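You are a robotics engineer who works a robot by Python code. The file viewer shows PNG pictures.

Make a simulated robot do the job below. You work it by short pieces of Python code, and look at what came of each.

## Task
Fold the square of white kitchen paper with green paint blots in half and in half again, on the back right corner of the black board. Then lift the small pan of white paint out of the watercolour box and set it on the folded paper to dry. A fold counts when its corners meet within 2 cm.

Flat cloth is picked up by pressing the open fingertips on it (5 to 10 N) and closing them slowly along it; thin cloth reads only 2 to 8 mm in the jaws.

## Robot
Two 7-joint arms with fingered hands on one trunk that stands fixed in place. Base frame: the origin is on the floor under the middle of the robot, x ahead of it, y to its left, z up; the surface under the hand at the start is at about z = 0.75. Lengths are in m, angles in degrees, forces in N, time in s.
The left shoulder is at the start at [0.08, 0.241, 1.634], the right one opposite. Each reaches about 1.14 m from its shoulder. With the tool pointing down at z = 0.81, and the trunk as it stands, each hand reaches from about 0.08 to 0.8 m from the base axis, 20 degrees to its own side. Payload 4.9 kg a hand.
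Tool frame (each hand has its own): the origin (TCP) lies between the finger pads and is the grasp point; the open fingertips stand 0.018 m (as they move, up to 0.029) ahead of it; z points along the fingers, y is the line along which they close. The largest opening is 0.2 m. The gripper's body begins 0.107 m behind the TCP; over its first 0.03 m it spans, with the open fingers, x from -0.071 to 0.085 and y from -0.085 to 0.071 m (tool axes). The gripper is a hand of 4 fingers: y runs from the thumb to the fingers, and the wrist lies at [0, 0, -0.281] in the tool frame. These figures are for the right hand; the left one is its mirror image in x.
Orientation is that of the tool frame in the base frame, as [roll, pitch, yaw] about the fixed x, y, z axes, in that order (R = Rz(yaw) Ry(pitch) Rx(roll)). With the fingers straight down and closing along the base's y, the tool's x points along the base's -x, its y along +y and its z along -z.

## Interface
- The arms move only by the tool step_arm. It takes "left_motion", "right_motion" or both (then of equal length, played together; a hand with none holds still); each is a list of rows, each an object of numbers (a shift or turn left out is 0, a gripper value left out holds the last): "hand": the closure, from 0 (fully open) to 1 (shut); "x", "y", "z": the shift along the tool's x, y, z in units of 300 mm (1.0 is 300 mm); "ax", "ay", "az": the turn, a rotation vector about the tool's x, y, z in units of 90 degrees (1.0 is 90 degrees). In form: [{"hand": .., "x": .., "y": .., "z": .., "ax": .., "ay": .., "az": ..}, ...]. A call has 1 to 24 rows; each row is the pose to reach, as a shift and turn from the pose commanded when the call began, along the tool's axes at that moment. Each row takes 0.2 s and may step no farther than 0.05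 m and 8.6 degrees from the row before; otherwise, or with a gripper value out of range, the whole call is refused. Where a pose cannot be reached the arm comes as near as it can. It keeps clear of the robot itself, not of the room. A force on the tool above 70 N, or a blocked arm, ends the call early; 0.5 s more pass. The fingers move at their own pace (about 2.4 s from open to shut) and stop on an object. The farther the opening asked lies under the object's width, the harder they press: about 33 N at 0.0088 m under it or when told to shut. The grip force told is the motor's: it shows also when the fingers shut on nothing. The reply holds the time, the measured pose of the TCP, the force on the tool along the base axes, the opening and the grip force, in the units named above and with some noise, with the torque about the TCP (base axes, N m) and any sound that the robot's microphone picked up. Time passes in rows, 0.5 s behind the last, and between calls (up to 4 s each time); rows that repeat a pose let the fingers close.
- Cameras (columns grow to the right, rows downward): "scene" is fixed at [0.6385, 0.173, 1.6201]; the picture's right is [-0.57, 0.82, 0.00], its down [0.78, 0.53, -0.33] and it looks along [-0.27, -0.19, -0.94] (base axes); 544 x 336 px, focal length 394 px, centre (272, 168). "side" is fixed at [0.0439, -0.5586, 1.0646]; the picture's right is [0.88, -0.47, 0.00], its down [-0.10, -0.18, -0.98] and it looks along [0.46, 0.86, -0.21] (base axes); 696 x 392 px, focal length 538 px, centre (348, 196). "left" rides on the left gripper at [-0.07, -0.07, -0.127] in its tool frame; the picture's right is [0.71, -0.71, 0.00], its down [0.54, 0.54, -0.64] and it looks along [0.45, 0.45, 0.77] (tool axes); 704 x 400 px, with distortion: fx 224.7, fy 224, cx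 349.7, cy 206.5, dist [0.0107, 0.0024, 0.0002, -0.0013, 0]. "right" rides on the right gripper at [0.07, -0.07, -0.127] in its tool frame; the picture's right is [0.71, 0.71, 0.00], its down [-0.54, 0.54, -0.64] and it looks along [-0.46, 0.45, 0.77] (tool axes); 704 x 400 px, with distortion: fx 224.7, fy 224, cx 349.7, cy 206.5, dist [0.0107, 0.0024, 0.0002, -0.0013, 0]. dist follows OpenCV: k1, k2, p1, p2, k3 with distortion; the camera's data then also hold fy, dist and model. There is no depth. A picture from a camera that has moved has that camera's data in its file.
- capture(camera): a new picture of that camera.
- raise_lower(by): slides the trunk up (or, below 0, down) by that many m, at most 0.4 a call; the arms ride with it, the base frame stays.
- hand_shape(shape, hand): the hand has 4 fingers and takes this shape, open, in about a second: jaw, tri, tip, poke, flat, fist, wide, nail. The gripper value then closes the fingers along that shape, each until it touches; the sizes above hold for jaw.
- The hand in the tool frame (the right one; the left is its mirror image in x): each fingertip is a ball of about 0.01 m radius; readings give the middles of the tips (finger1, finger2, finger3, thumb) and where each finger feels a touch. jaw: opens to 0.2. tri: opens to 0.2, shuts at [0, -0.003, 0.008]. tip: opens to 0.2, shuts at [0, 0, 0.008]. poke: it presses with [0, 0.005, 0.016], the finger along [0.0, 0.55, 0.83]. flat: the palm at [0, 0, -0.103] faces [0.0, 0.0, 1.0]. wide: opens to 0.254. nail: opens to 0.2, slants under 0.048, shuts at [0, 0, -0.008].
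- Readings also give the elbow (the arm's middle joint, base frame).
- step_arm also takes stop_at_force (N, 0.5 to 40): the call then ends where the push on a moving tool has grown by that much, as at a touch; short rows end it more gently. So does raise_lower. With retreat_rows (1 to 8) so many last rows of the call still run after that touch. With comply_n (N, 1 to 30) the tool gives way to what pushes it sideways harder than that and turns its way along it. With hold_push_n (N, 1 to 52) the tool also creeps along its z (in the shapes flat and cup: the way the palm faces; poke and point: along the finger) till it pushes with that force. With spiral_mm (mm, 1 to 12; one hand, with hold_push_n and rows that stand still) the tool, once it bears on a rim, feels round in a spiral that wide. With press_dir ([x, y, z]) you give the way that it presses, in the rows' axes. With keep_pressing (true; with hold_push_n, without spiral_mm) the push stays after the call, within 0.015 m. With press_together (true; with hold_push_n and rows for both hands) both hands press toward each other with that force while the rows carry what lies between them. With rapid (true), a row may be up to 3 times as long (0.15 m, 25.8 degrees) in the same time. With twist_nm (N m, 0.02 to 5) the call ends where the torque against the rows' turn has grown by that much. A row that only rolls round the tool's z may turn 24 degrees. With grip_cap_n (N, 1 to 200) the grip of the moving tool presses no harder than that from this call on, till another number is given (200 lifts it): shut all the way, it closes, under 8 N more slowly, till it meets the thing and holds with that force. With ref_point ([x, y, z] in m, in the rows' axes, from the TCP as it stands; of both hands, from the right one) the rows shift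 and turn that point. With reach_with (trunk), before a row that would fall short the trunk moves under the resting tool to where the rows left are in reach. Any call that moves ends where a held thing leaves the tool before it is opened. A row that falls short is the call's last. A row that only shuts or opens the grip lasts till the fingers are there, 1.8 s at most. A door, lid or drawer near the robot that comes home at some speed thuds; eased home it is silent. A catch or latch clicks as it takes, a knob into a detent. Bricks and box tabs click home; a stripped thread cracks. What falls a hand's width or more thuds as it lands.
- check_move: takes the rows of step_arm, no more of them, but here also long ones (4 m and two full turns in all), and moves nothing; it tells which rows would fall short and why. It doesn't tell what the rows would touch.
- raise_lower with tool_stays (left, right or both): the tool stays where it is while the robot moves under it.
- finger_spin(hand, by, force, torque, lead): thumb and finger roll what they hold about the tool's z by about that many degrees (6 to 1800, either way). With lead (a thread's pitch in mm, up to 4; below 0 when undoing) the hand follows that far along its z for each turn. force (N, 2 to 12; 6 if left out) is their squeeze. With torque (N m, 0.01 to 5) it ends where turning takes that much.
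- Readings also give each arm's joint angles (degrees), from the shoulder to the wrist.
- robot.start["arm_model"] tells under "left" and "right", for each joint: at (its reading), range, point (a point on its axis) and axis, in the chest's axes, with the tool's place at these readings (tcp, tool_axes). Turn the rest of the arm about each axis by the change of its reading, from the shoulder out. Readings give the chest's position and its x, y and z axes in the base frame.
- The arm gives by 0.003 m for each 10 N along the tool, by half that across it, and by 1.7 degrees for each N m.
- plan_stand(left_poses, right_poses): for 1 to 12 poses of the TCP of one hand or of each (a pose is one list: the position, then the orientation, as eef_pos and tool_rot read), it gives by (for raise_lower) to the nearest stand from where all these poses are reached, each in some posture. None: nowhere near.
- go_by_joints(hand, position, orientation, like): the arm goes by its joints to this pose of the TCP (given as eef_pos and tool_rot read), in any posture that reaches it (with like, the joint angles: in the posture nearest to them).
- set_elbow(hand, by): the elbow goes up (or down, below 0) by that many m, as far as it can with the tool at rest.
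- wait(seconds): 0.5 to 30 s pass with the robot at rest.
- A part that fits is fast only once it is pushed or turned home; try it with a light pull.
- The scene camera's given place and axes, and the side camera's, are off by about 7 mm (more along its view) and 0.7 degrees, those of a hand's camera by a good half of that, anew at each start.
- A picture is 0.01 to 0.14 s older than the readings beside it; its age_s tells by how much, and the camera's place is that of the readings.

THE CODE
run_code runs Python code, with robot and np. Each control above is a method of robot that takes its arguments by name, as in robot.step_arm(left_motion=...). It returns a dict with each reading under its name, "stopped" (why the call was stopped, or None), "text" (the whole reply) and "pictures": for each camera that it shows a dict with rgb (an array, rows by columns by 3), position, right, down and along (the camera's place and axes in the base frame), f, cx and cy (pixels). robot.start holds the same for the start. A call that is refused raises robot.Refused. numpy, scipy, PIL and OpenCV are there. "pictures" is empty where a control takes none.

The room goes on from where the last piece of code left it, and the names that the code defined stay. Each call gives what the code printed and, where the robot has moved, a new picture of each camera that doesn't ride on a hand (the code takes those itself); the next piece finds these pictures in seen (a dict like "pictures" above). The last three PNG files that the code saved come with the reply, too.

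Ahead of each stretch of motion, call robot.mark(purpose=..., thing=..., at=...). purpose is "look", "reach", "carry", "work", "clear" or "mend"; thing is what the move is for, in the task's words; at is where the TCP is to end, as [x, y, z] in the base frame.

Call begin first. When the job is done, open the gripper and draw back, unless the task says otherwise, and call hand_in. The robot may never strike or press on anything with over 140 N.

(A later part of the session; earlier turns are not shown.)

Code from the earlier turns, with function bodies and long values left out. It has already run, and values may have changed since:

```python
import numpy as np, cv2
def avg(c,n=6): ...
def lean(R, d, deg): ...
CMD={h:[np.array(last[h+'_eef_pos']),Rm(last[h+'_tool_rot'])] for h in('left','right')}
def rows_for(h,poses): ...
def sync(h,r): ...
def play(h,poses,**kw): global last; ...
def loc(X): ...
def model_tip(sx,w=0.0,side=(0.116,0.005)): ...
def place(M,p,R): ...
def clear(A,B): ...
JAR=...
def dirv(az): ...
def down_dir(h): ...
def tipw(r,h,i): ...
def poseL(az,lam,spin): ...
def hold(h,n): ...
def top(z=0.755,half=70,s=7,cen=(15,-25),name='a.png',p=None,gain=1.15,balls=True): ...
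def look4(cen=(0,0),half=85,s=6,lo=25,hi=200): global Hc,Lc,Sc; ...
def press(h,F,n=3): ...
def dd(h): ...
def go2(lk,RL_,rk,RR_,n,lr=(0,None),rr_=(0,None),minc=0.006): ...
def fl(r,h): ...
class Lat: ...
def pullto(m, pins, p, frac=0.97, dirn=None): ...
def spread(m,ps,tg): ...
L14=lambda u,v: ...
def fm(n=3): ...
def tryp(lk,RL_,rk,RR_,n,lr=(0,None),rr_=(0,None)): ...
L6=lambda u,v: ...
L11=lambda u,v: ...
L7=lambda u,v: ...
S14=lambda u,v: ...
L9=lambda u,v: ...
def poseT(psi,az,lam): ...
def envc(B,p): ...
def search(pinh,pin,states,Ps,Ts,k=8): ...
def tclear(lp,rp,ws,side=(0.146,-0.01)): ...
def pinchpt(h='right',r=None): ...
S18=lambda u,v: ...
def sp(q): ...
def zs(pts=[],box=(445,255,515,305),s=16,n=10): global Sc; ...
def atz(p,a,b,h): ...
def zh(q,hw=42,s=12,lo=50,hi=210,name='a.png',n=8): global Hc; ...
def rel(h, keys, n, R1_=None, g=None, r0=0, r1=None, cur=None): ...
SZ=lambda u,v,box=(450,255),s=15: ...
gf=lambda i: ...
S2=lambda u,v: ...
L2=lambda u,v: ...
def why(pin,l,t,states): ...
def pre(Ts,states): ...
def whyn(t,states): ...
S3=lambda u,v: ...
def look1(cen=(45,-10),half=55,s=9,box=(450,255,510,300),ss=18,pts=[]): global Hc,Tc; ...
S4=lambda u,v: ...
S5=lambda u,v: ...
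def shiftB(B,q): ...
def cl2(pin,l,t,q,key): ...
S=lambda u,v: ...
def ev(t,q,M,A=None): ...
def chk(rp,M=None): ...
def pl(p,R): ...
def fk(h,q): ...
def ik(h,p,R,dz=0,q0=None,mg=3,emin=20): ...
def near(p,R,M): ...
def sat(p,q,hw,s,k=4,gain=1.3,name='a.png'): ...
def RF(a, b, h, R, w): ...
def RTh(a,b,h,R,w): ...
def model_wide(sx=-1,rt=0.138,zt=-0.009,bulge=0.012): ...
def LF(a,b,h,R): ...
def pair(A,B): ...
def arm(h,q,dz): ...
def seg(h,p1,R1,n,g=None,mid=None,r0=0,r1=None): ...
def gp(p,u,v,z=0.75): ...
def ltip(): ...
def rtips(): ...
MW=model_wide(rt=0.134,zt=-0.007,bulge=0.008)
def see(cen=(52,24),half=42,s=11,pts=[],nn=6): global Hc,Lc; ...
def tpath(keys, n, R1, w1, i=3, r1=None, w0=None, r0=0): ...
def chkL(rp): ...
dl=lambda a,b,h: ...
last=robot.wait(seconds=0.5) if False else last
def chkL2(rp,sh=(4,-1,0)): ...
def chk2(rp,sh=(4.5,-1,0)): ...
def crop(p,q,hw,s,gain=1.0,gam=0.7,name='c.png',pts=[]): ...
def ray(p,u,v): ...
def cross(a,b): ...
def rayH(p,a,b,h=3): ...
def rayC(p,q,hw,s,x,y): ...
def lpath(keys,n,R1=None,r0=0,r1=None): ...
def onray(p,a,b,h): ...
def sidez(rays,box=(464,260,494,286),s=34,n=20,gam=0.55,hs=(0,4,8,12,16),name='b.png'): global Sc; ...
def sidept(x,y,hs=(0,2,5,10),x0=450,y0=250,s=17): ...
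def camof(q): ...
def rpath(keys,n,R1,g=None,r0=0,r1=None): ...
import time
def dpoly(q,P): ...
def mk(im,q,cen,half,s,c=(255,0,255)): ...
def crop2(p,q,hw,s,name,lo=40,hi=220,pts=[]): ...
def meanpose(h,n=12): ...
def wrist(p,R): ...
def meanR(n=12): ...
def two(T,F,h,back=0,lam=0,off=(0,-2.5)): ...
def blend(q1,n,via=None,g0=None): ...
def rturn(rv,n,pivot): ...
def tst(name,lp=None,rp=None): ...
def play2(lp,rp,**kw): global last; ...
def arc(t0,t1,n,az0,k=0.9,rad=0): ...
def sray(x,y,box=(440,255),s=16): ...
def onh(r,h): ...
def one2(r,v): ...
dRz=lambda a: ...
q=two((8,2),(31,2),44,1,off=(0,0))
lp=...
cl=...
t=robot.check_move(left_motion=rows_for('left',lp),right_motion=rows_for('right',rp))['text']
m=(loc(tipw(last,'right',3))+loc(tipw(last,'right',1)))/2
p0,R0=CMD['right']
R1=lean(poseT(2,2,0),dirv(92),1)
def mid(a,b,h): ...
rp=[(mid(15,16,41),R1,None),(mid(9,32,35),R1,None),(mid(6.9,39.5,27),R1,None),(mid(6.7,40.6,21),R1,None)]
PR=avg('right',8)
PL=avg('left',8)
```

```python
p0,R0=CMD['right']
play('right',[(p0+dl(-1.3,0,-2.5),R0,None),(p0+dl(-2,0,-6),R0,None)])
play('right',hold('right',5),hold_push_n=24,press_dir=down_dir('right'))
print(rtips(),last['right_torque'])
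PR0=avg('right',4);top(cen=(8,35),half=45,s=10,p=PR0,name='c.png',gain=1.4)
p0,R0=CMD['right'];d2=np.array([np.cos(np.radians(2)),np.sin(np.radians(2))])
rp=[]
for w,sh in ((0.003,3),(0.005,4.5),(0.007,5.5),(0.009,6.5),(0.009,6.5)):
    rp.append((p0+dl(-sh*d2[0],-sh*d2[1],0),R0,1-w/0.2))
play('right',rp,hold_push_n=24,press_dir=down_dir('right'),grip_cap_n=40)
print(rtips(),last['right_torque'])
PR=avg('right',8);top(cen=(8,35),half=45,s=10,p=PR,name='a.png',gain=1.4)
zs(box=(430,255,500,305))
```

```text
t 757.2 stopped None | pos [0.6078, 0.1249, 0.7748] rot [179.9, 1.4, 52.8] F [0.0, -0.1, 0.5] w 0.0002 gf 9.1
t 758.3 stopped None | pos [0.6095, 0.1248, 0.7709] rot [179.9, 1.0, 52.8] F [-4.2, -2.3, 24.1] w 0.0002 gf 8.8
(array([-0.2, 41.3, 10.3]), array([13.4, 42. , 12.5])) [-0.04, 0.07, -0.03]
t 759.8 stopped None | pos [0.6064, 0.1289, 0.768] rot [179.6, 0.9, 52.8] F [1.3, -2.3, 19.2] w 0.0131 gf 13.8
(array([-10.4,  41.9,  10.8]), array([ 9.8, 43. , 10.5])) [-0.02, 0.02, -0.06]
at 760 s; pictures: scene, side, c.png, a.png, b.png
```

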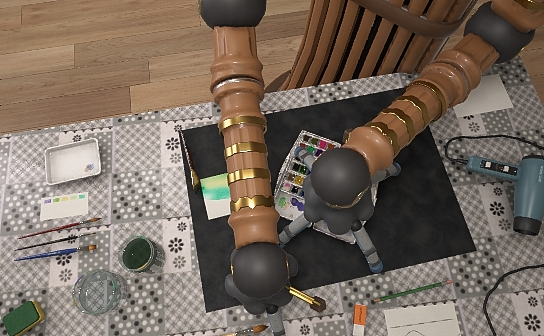

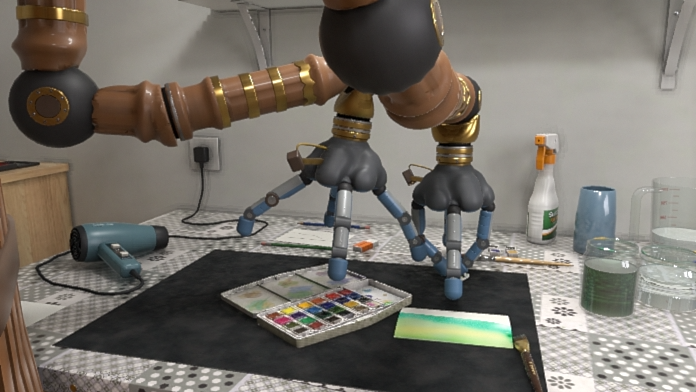

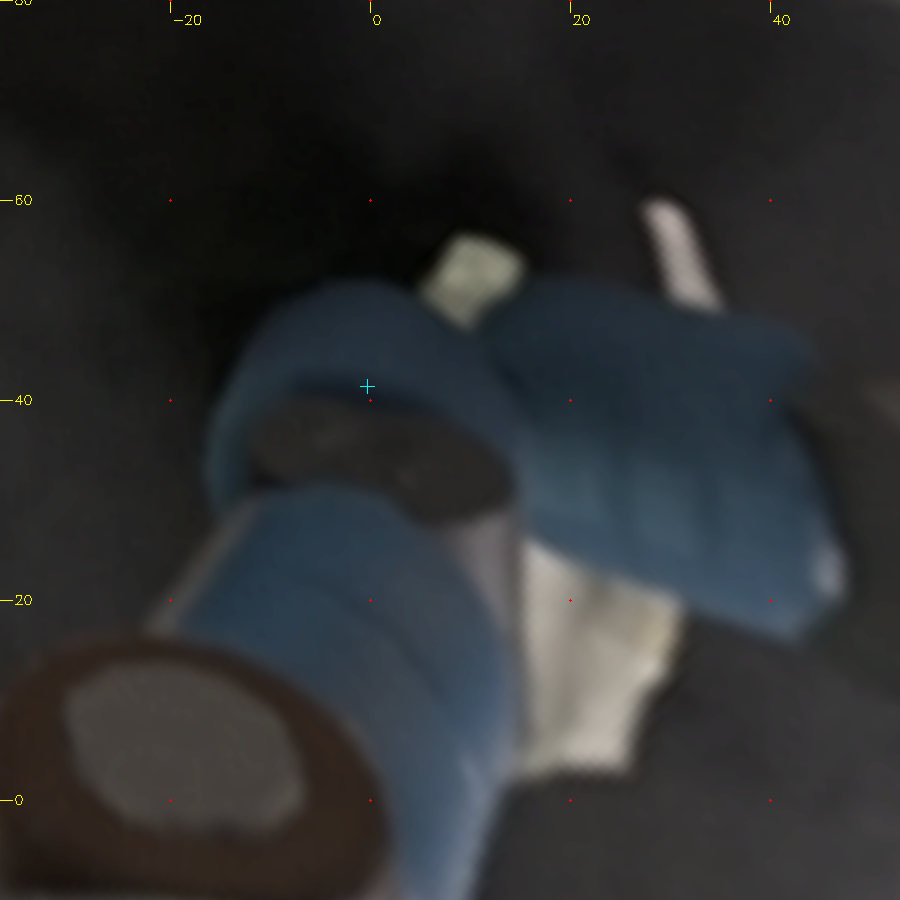

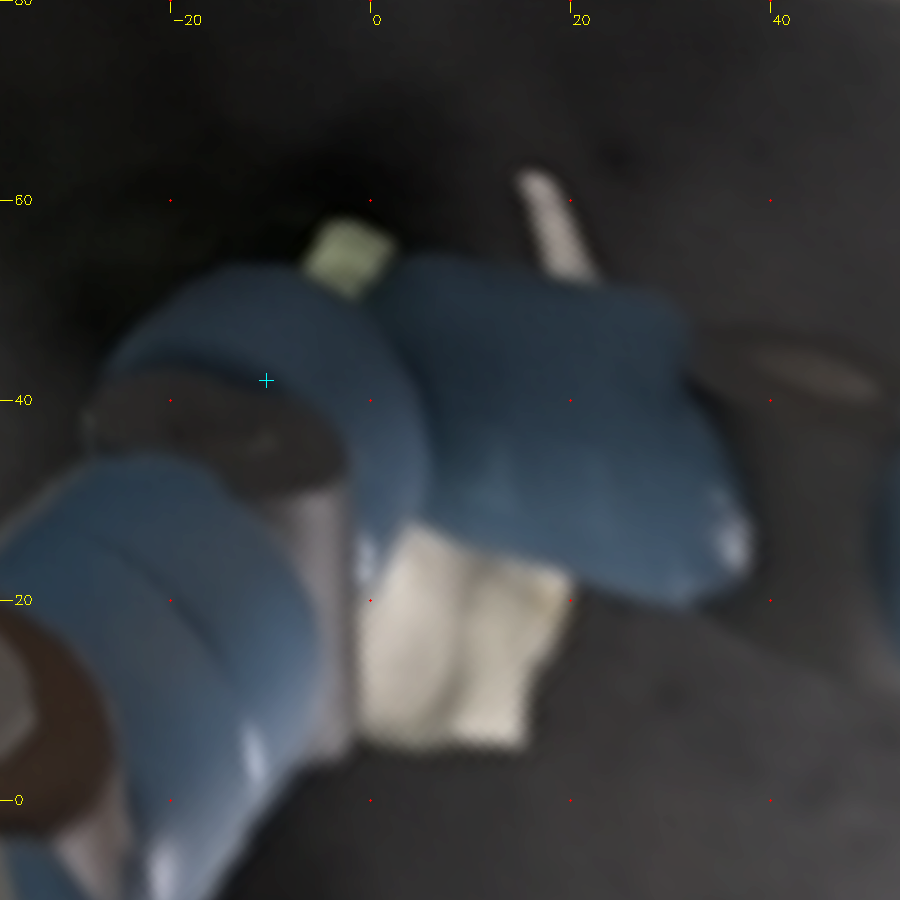

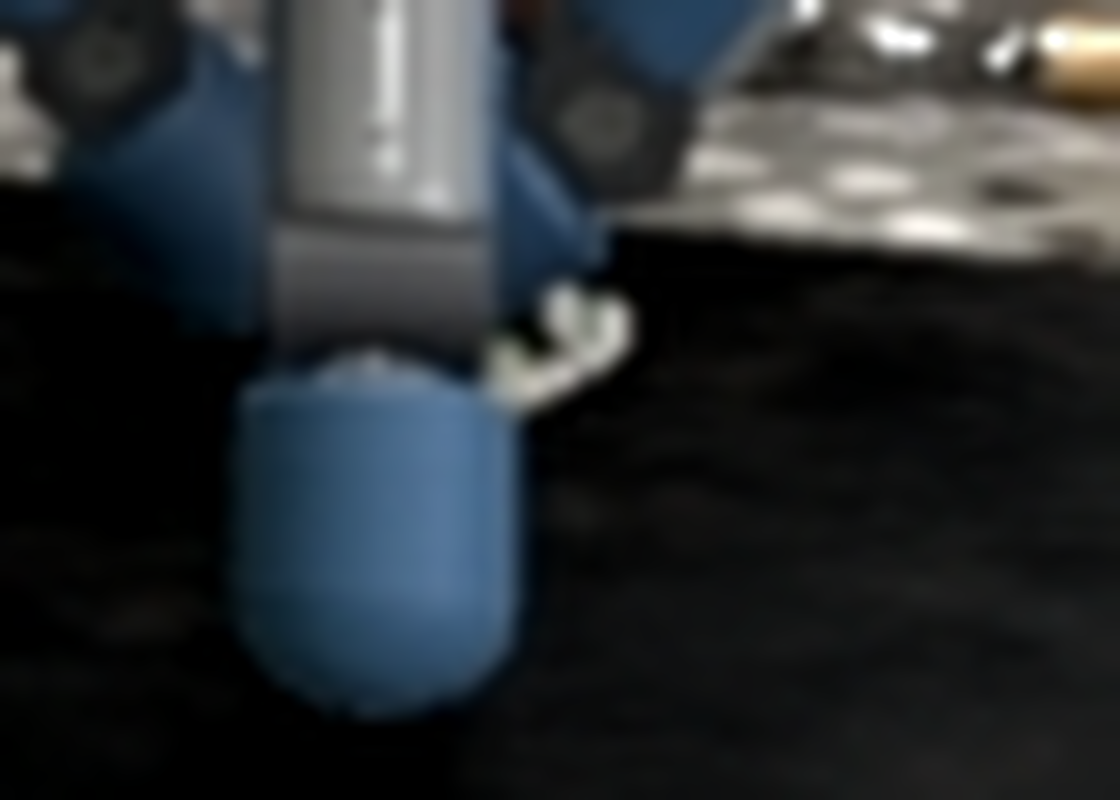

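```python
def sep(): 
    a,b=rtips();return a,b,round(float(np.linalg.norm((a-b)[:2])),1),last['right_grip_width'],last['right_finger_force']
print(chk2(hold('right',1),(4,0,0)))
p0,R0=CMD['right']
rp=[(p0,R0,1-w/0.2) for w in (0.009,0.009,0.012,0.015,0.015)]
play('right',rp,hold_push_n=14,press_dir=down_dir('right'))
print(sep(),last['right_torque'])
PR=avg('right',8);top(cen=(0,35),half=45,s=10,p=PR,name='a.png',gain=1.4)
zs(box=(430,255,500,305))
```

```text
[(34, 145)]
t 761.8 stopped None | pos [0.6065, 0.1288, 0.7683] rot [179.9, 0.7, 52.7] F [1.3, -0.7, 18.5] w 0.016 gf 0.0
(array([-12. ,  41.6,  12. ]), array([11.2, 42.1, 10.9]), 23.2, 0.016, 0.0) [0.01, 0.06, -0.03]
at 763 s; pictures: scene, side, a.png, b.png
```

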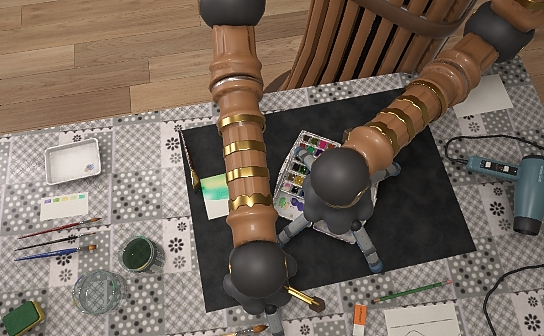

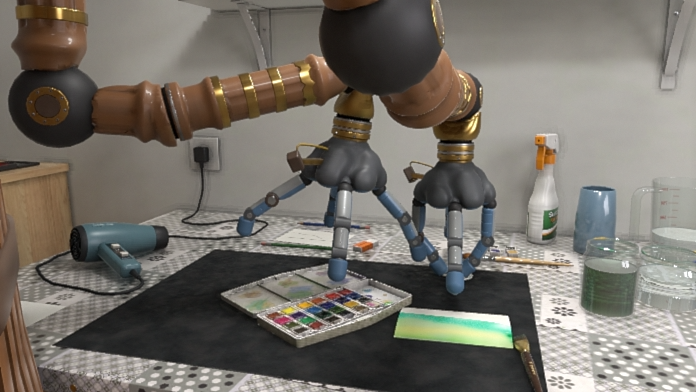

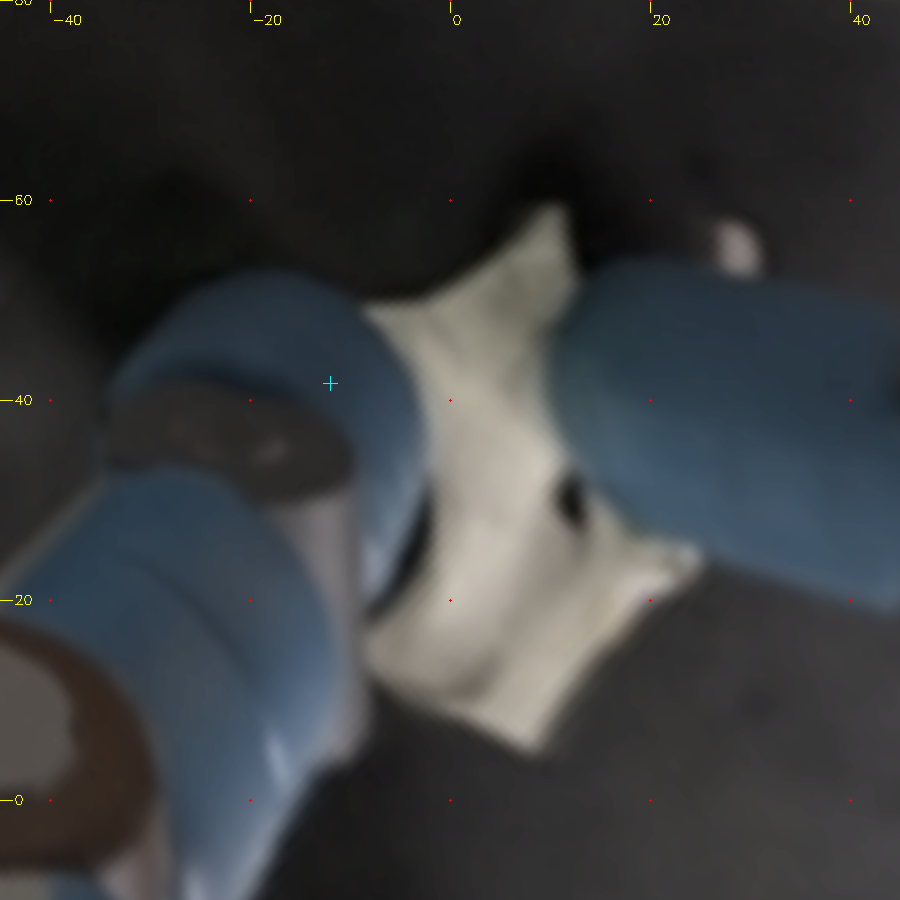

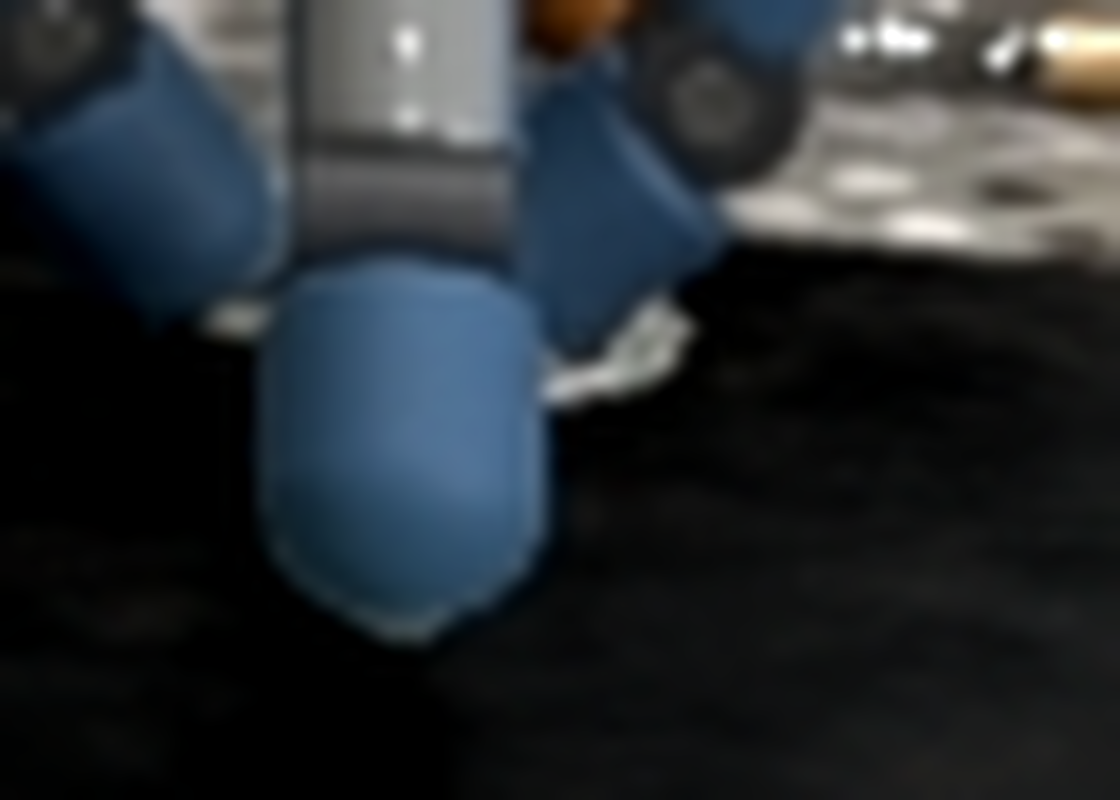

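```python
p0,R0=CMD['right']
rp=[(p0+dl(0,0,5),R0,None),(p0+dl(0,0,12),R0,None),(p0+dl(0,0,22),R0,None),(p0+dl(6,-8,32),R0,None),(p0+dl(14,-22,37),R0,None),(p0+dl(20,-34,38),R0,None)]
print(chk2(rp,(4,0,0)));tst('r',None,rp)
robot.mark(purpose='work',thing='kitchen paper',at=[float(x) for x in rp[-1][0]])
play('right',rp,grip_cap_n=9)
print(sep())
PR=avg('right',8);top(cen=(10,35),half=45,s=10,p=PR,name='a.png',gain=1.2)
zs(box=(430,255,500,305));print(loc(np.array(PR['position'])))
```

```text
[(34, 144), (34, 145), (35, 145), (30, 137), (24, 124), (20, 113)]
r | ['every row is in reach']
t 764.8 stopped None | pos [0.5973, 0.0895, 0.7966] rot [-179.9, 0.9, 52.8] F [-0.2, -0.1, 0.1] w 0.0138 gf 0.1
(array([ 1. ,  5.9, 36.4]), array([34.6,  7.1, 35.2]), 33.6, 0.0138, 0.1)
[-53.3588  74.4419 171.    ]
at 765 s; pictures: scene, side, a.png, b.png
```

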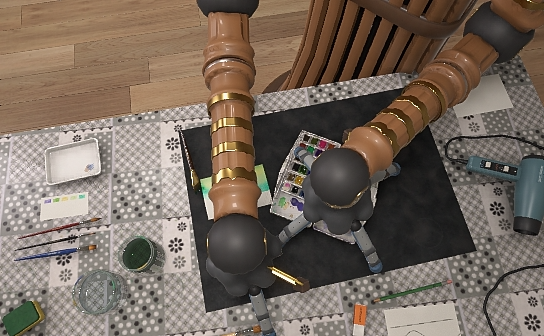

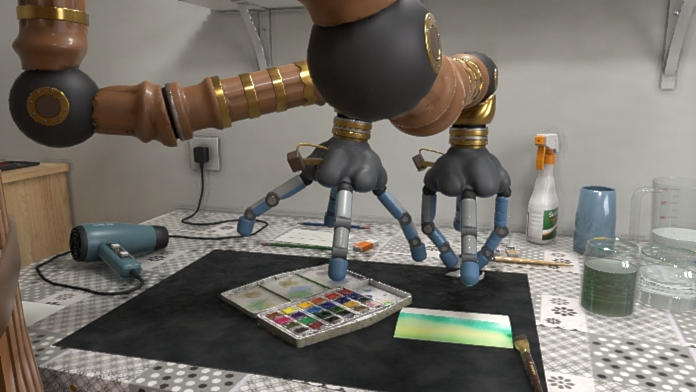

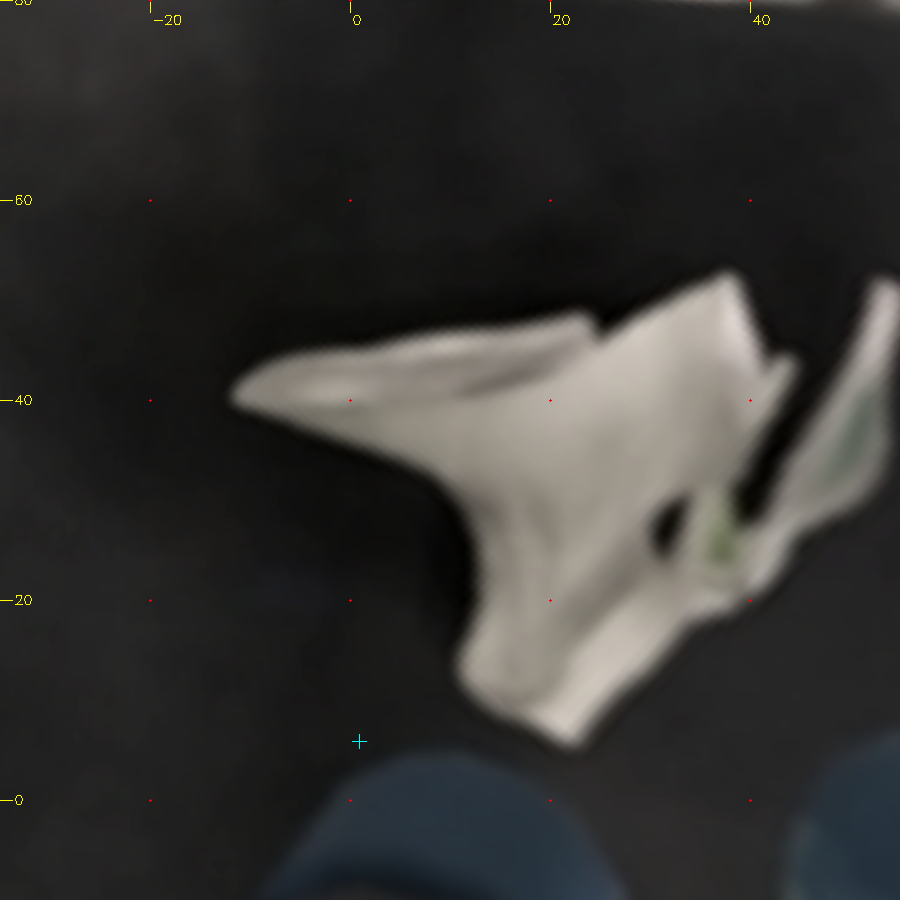

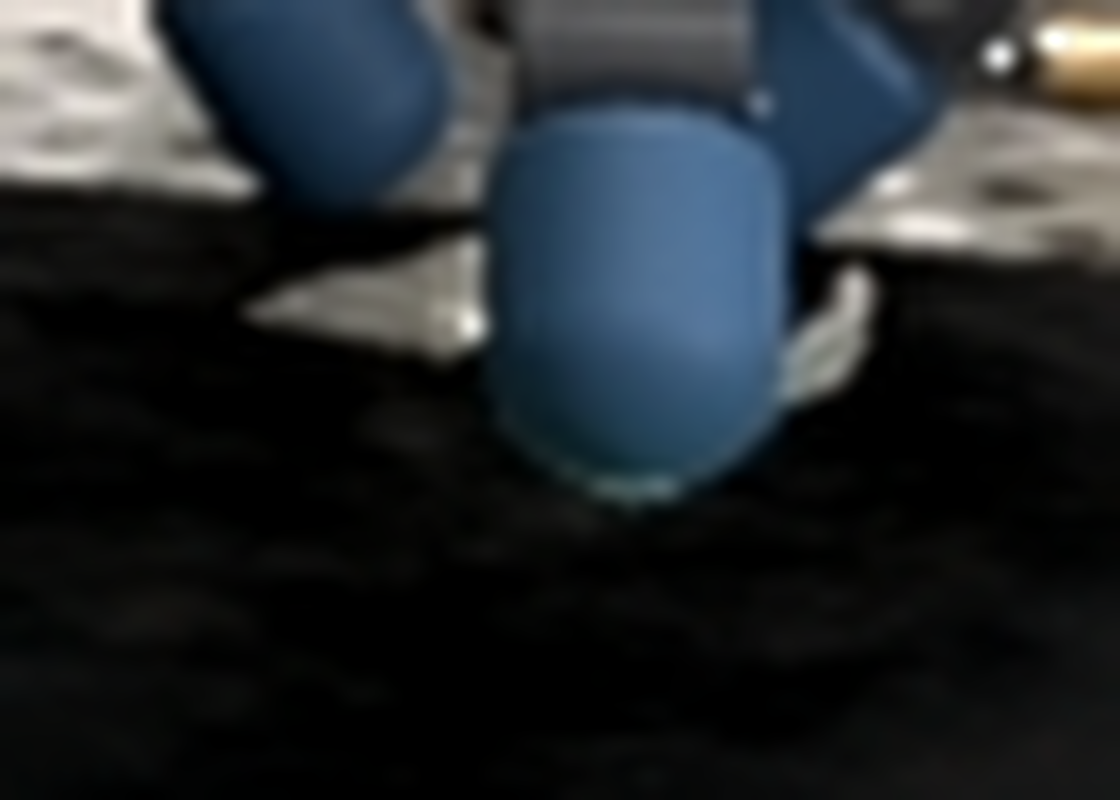

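```python
PR=avg('right',16);top(cen=(22,32),half=40,s=11,p=PR,name='a.png',gain=1.2)
crop2(PR,(25,40,5),36,13,'c.png',30,220)
PL=avg('left',12);crop2(PL,(22,35,5),36,13,'b.png',30,220,pts=[(24,48,3),(38,52,3),(-12,40,3)])
print(loc(np.array(PL['position'])))
```

```text
[-214.9439 -130.0698  199.7   ]
at 765 s; pictures: a.png, c.png, b.png
```

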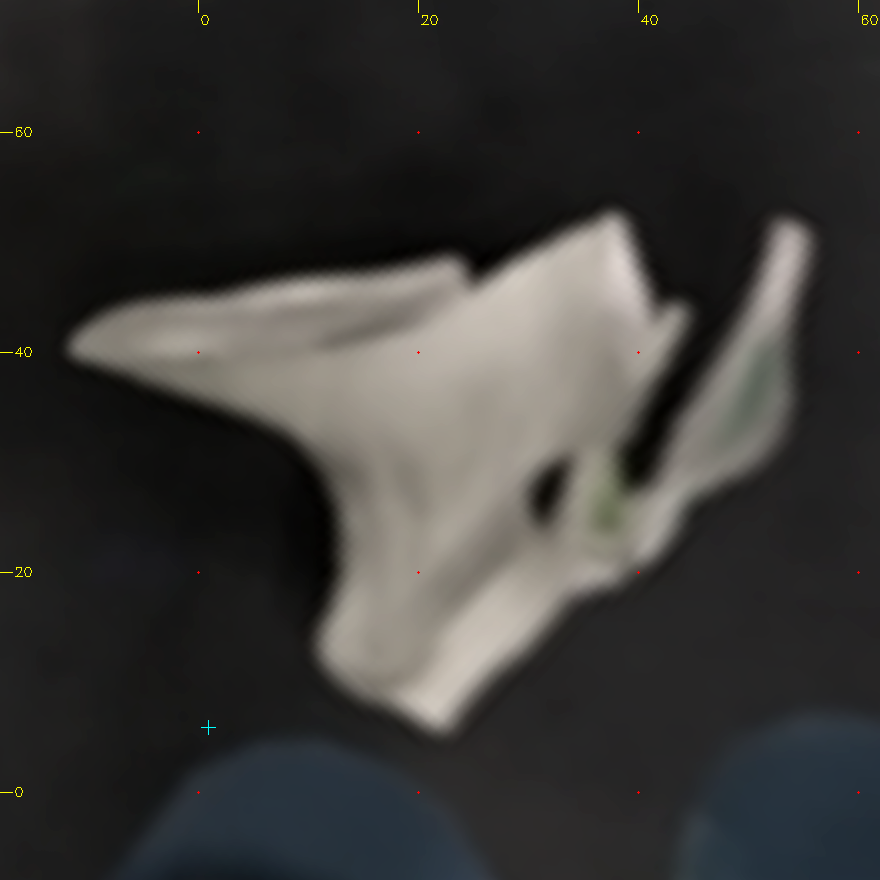

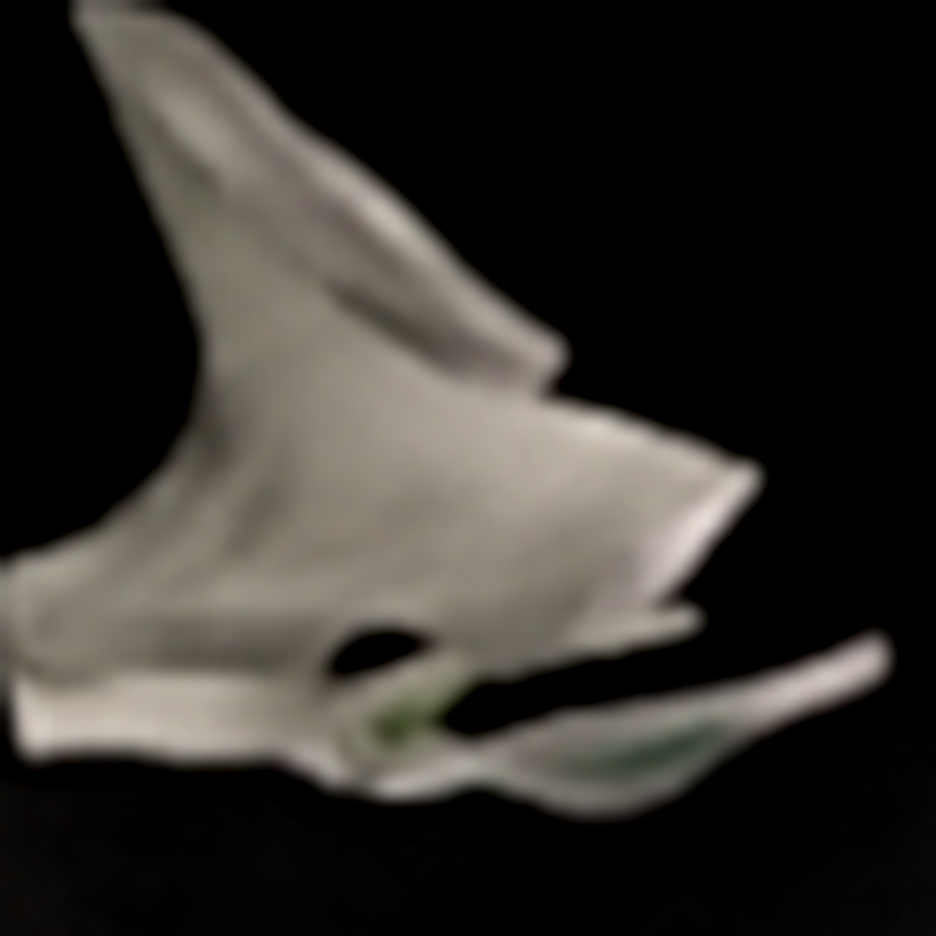

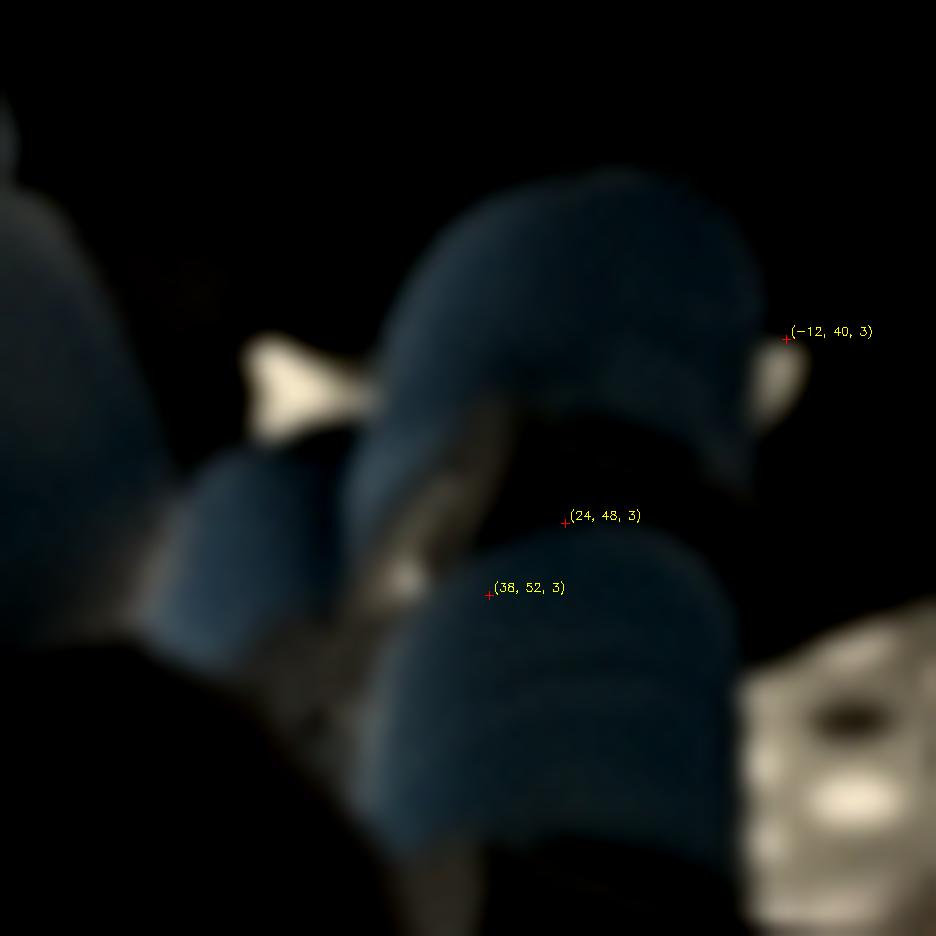

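```python
sync('right',last)
R10=poseT(-30,-30,-3.5)
rp=tpath([(3,(20,10,42)),(7,(40,16,42))],7,R10,0.06)
RW8=poseL(205,-9,0)
lp=lpath([(4,(-30,18,38)),(7,(-9.5,37,24))],7,RW8)
cl=[(round(clear(place(MW,a[0]+dl(5,3,0),a[1]),Bq)*1000),round(clear(Bq,JAR)*1000)) for a,b in zip(lp,rp) for Bq in [place(model_tip(1,0.2*(1-b[2]),(0.146,-0.012)),b[0],b[1])]];print(cl)
t=robot.check_move(left_motion=rows_for('left',lp),right_motion=rows_for('right',rp))['text'];print(t[:100])
if 'every row' in t and min(min(c) for c in cl)>3:
    robot.mark(purpose='mend',thing='kitchen paper',at=[float(x) for x in lp[-1][0]])
    play2(lp,rp)
    print(rtips(),ltip())
    PR=avg('right',10);top(cen=(18,35),half=45,s=10,p=PR,name='a.png',gain=1.2)
    PL=avg('left',8);top(cen=(18,35),half=45,s=10,p=PL,name='c.png',gain=1.2)
    zs(box=(430,255,500,305));print(loc(np.array(PR['position'])),loc(np.array(PL['position'])))
```

```text
[(10, 102), (11, 91), (12, 80), (12, 69), (13, 60), (13, 51), (14, 45)]
every row is in reach
left fingertips at the last pose, as now bent (base frame): [[0.43, 0.032, 0.7
t 766.7 stopped None | pos [0.4623, 0.1654, 0.7887] rot [-170.1, -0.2, 75.7] F [-0.1, -0.1, 0.8] w 0.2533 gf 0.0
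t 766.7 stopped None | pos [0.6345, 0.0464, 0.805] rot [176.4, 0.3, 20.7] F [0.2, -0.6, 0.2] w 0.0595 gf 0.0
(array([39.7, 17.2, 43.1]), array([107.8, -24. ,  48.3])) [-10.4  37.5  21.8]
[ 42.4574  96.1876 175.9   ] [-147.415  -104.0923  173.1   ]
at 767 s; pictures: scene, side, a.png, c.png, b.png
```

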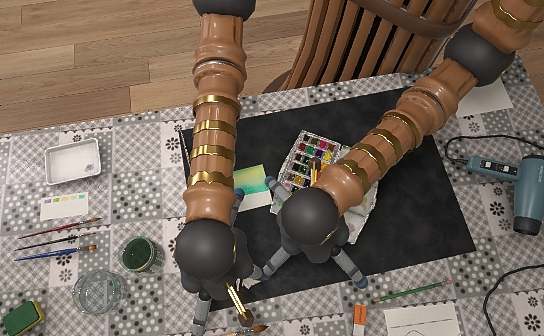

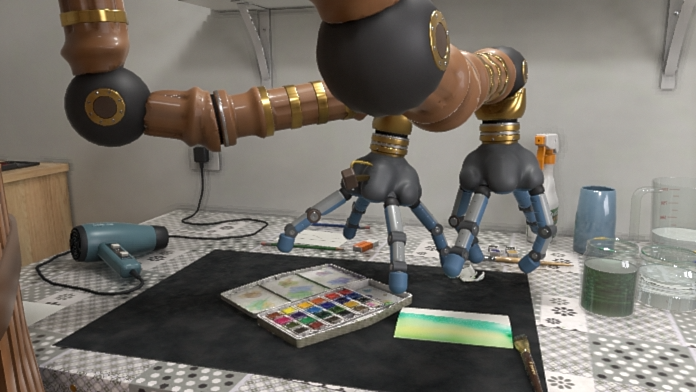

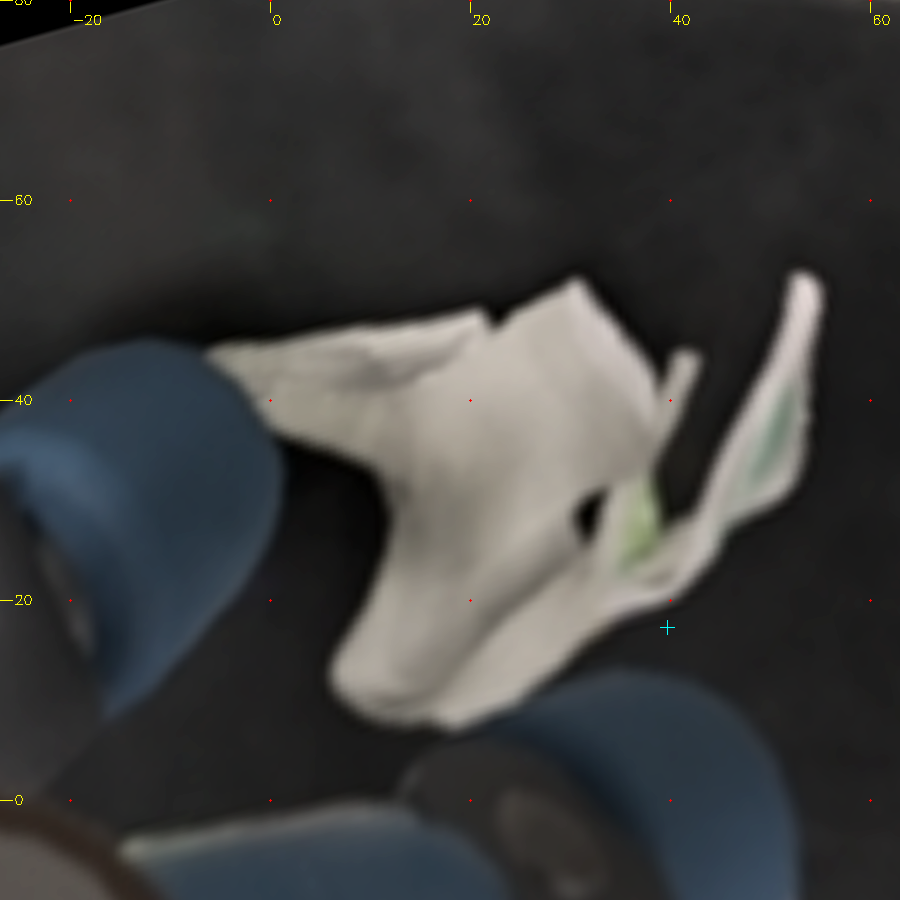

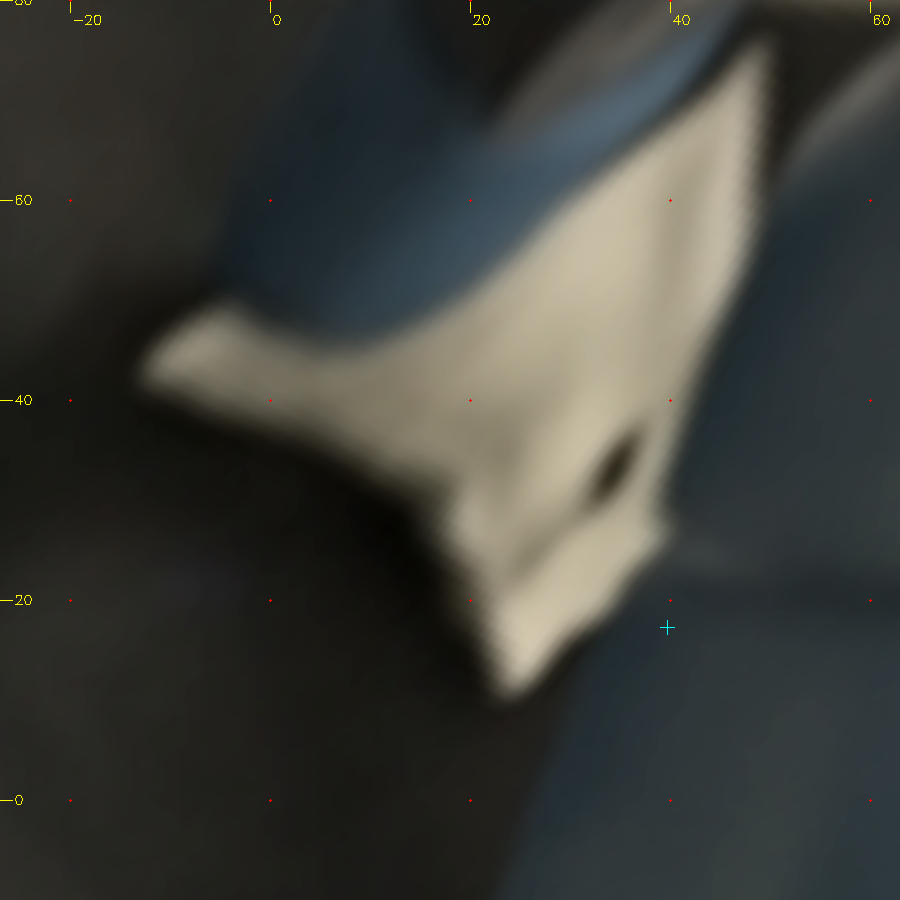

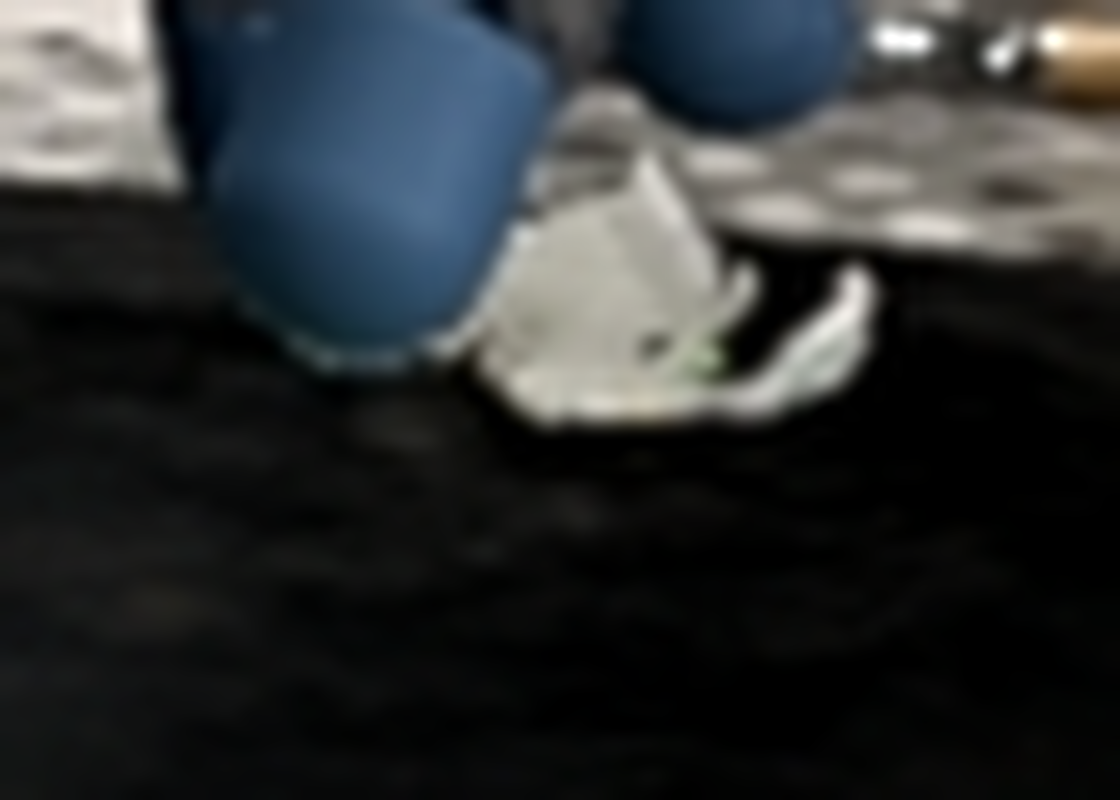

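```python
lp=lpath([(2,(-9.3,37.1,14)),(3,(-9.5,37,11.5)),(7,(-13,35.3,-2))],7)
play('left',lp)
print(ltip(),last['left_ft_force'],[loc(tipw(last,'left',i)).round(0) for i in range(4)])
PR=avg('right',10);top(cen=(18,35),half=45,s=10,p=PR,name='a.png',gain=1.2)
PL=avg('left',8);top(cen=(18,35),half=45,s=10,p=PL,name='c.png',gain=1.2)
zs(box=(430,255,500,305))
```

```text
t 768.4 stopped None | pos [0.4608, 0.1651, 0.7676] rot [-172.8, -0.2, 75.6] F [-1.9, 0.3, 10.2] w 0.2534 gf 0.1
[-10.3  36.8   8.2] [-1.9, 0.3, 10.2] [array([ -77., -147.,   24.]), array([-10.,  37.,   8.]), array([-193.,  103.,   25.]), array([-257.,  -79.,   45.])]
at 768 s; pictures: scene, side, a.png, c.png, b.png
```

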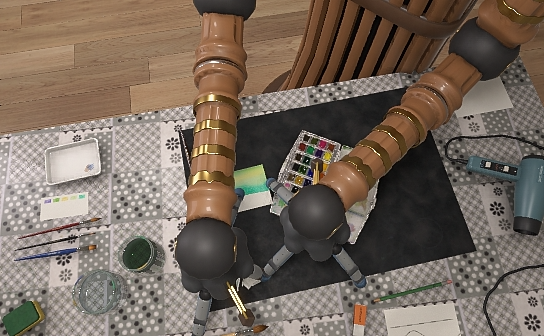

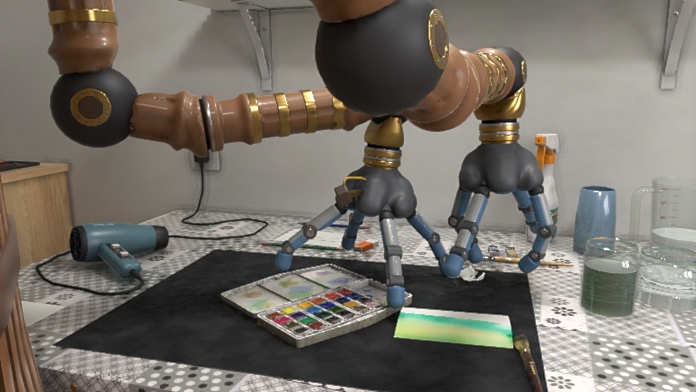

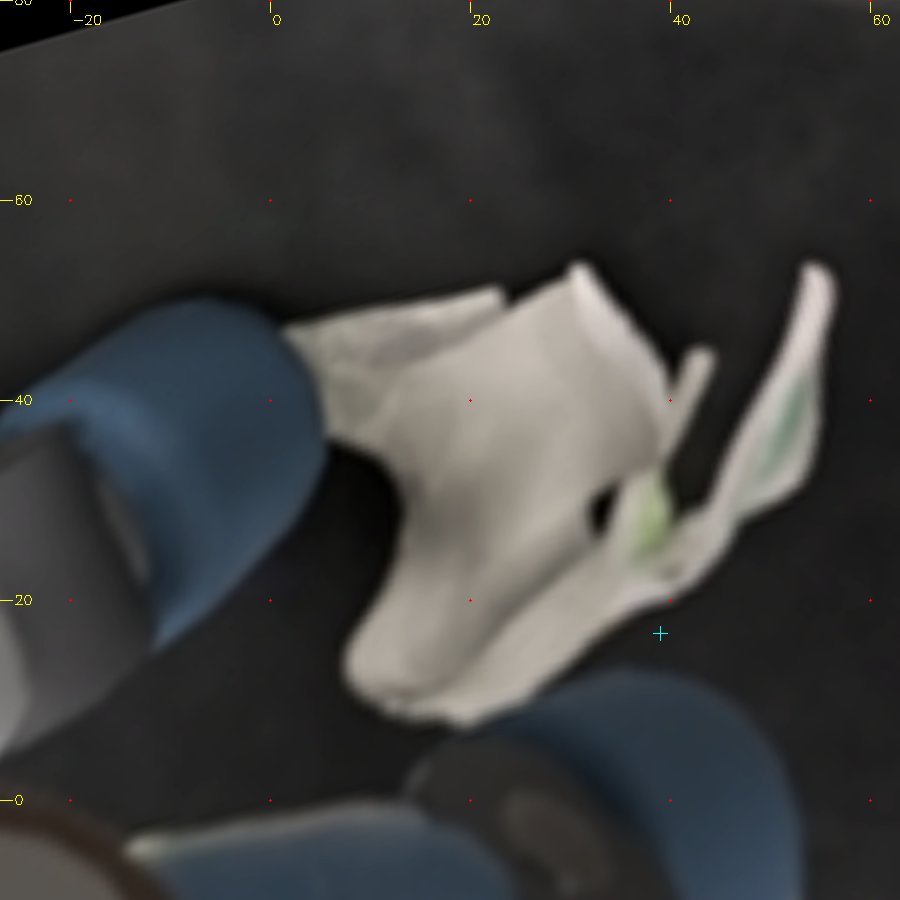

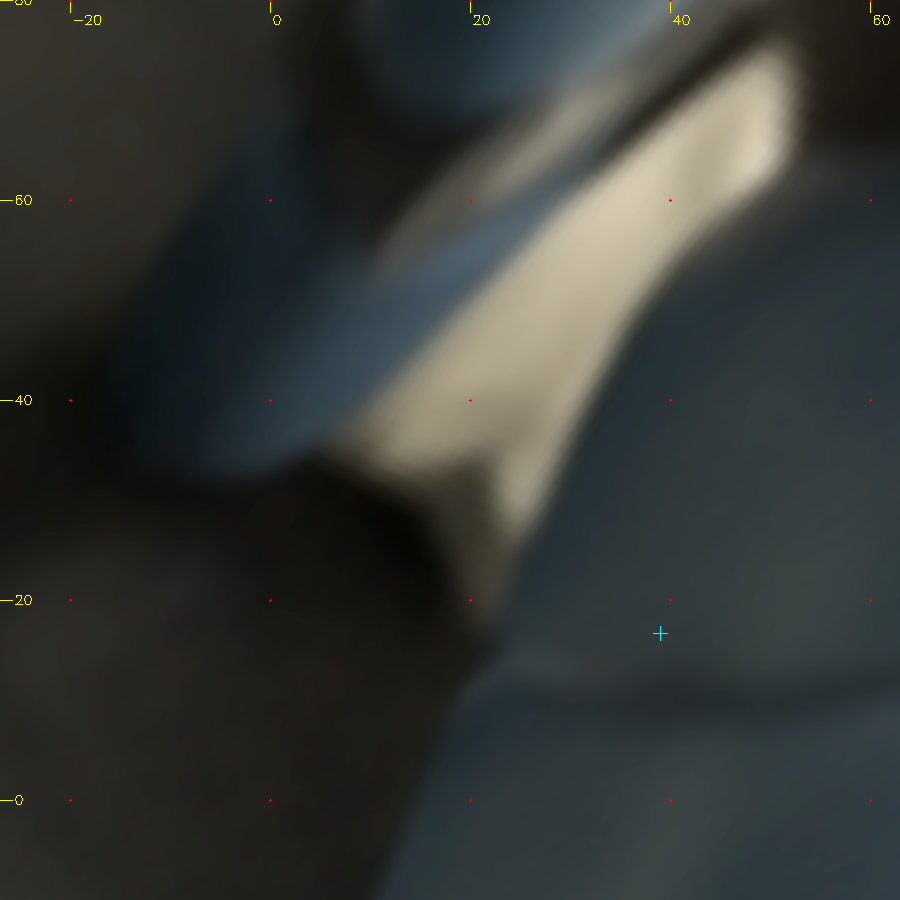

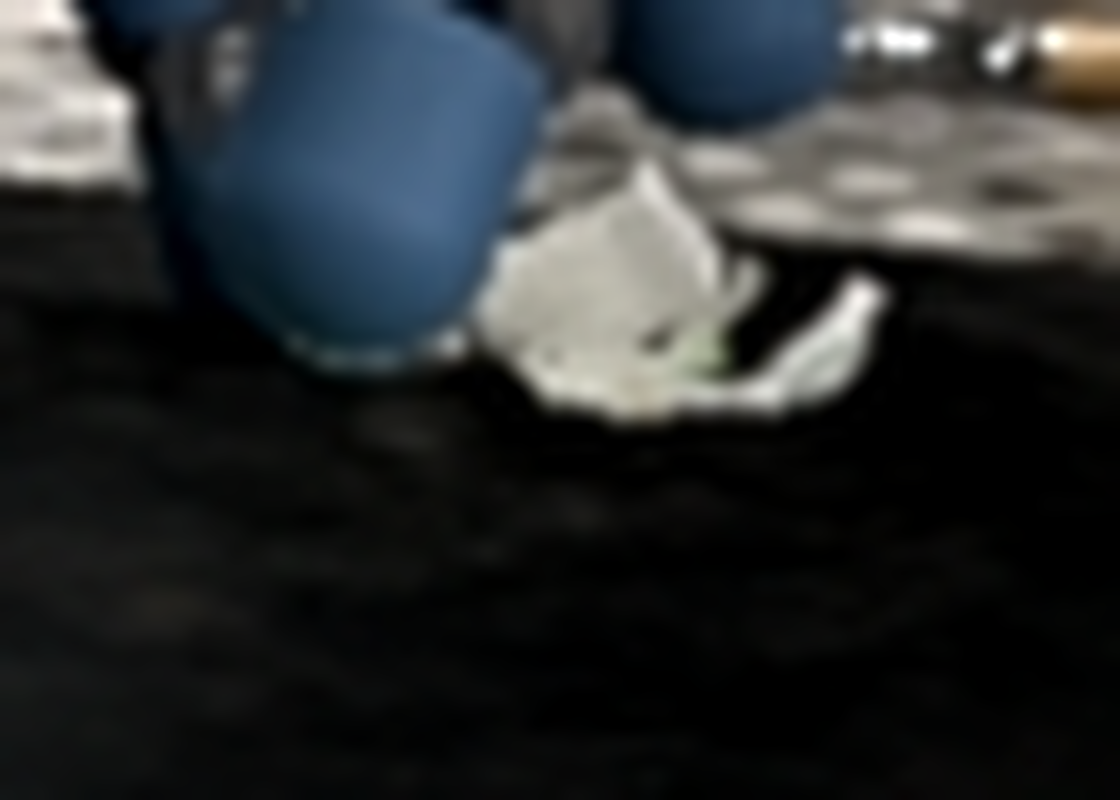

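```python
import inspect
Hc=avg('right',10)
top(z=0.757,half=50,s=10,cen=(22,35),name='a.png',p=Hc,gain=1.15)
zs([(23,51.5,5),(32,56,15),(43,45,6),(54.5,53.5,5),(-11,41,3)],box=(440,250,520,305),s=14)
S=avg('scene',10)
crop2(S,(20,35,5),32,14,'c.png',pts=[(23,51.5,5),(32,56,15),(43,45,6),(54.5,53.5,5),(-11,41,3)])
print(ltip(),rtips(),last['left_force'] if 'left_force' in last else last.keys())
```

```text
[-10.3  36.8   8.2] (array([39.1, 16.6, 43. ]), array([107.3, -24.5,  48.5])) dict_keys(['stopped', 'text', 't', 'left_eef_pos', 'left_tool_rot', 'left_ft_force', 'left_torque', 'left_grip_width', 'left_finger_force', 'left_shape', 'left_fingertips', 'left_touch', 'left_joint angles', 'left_elbow', 'right_eef_pos', 'right_tool_rot', 'right_ft_force', 'right_torque', 'right_grip_width', 'right_finger_force', 'right_shape', 'right_fingertips', 'right_joint angles', 'right_elbow', "left joints allow a turn about the tool's z of", 'trunk travel left (down, up)', 'chest position', 'chest axes', 'stops so far', 'pictures'])
at 768 s; pictures: a.png, b.png, c.png
```

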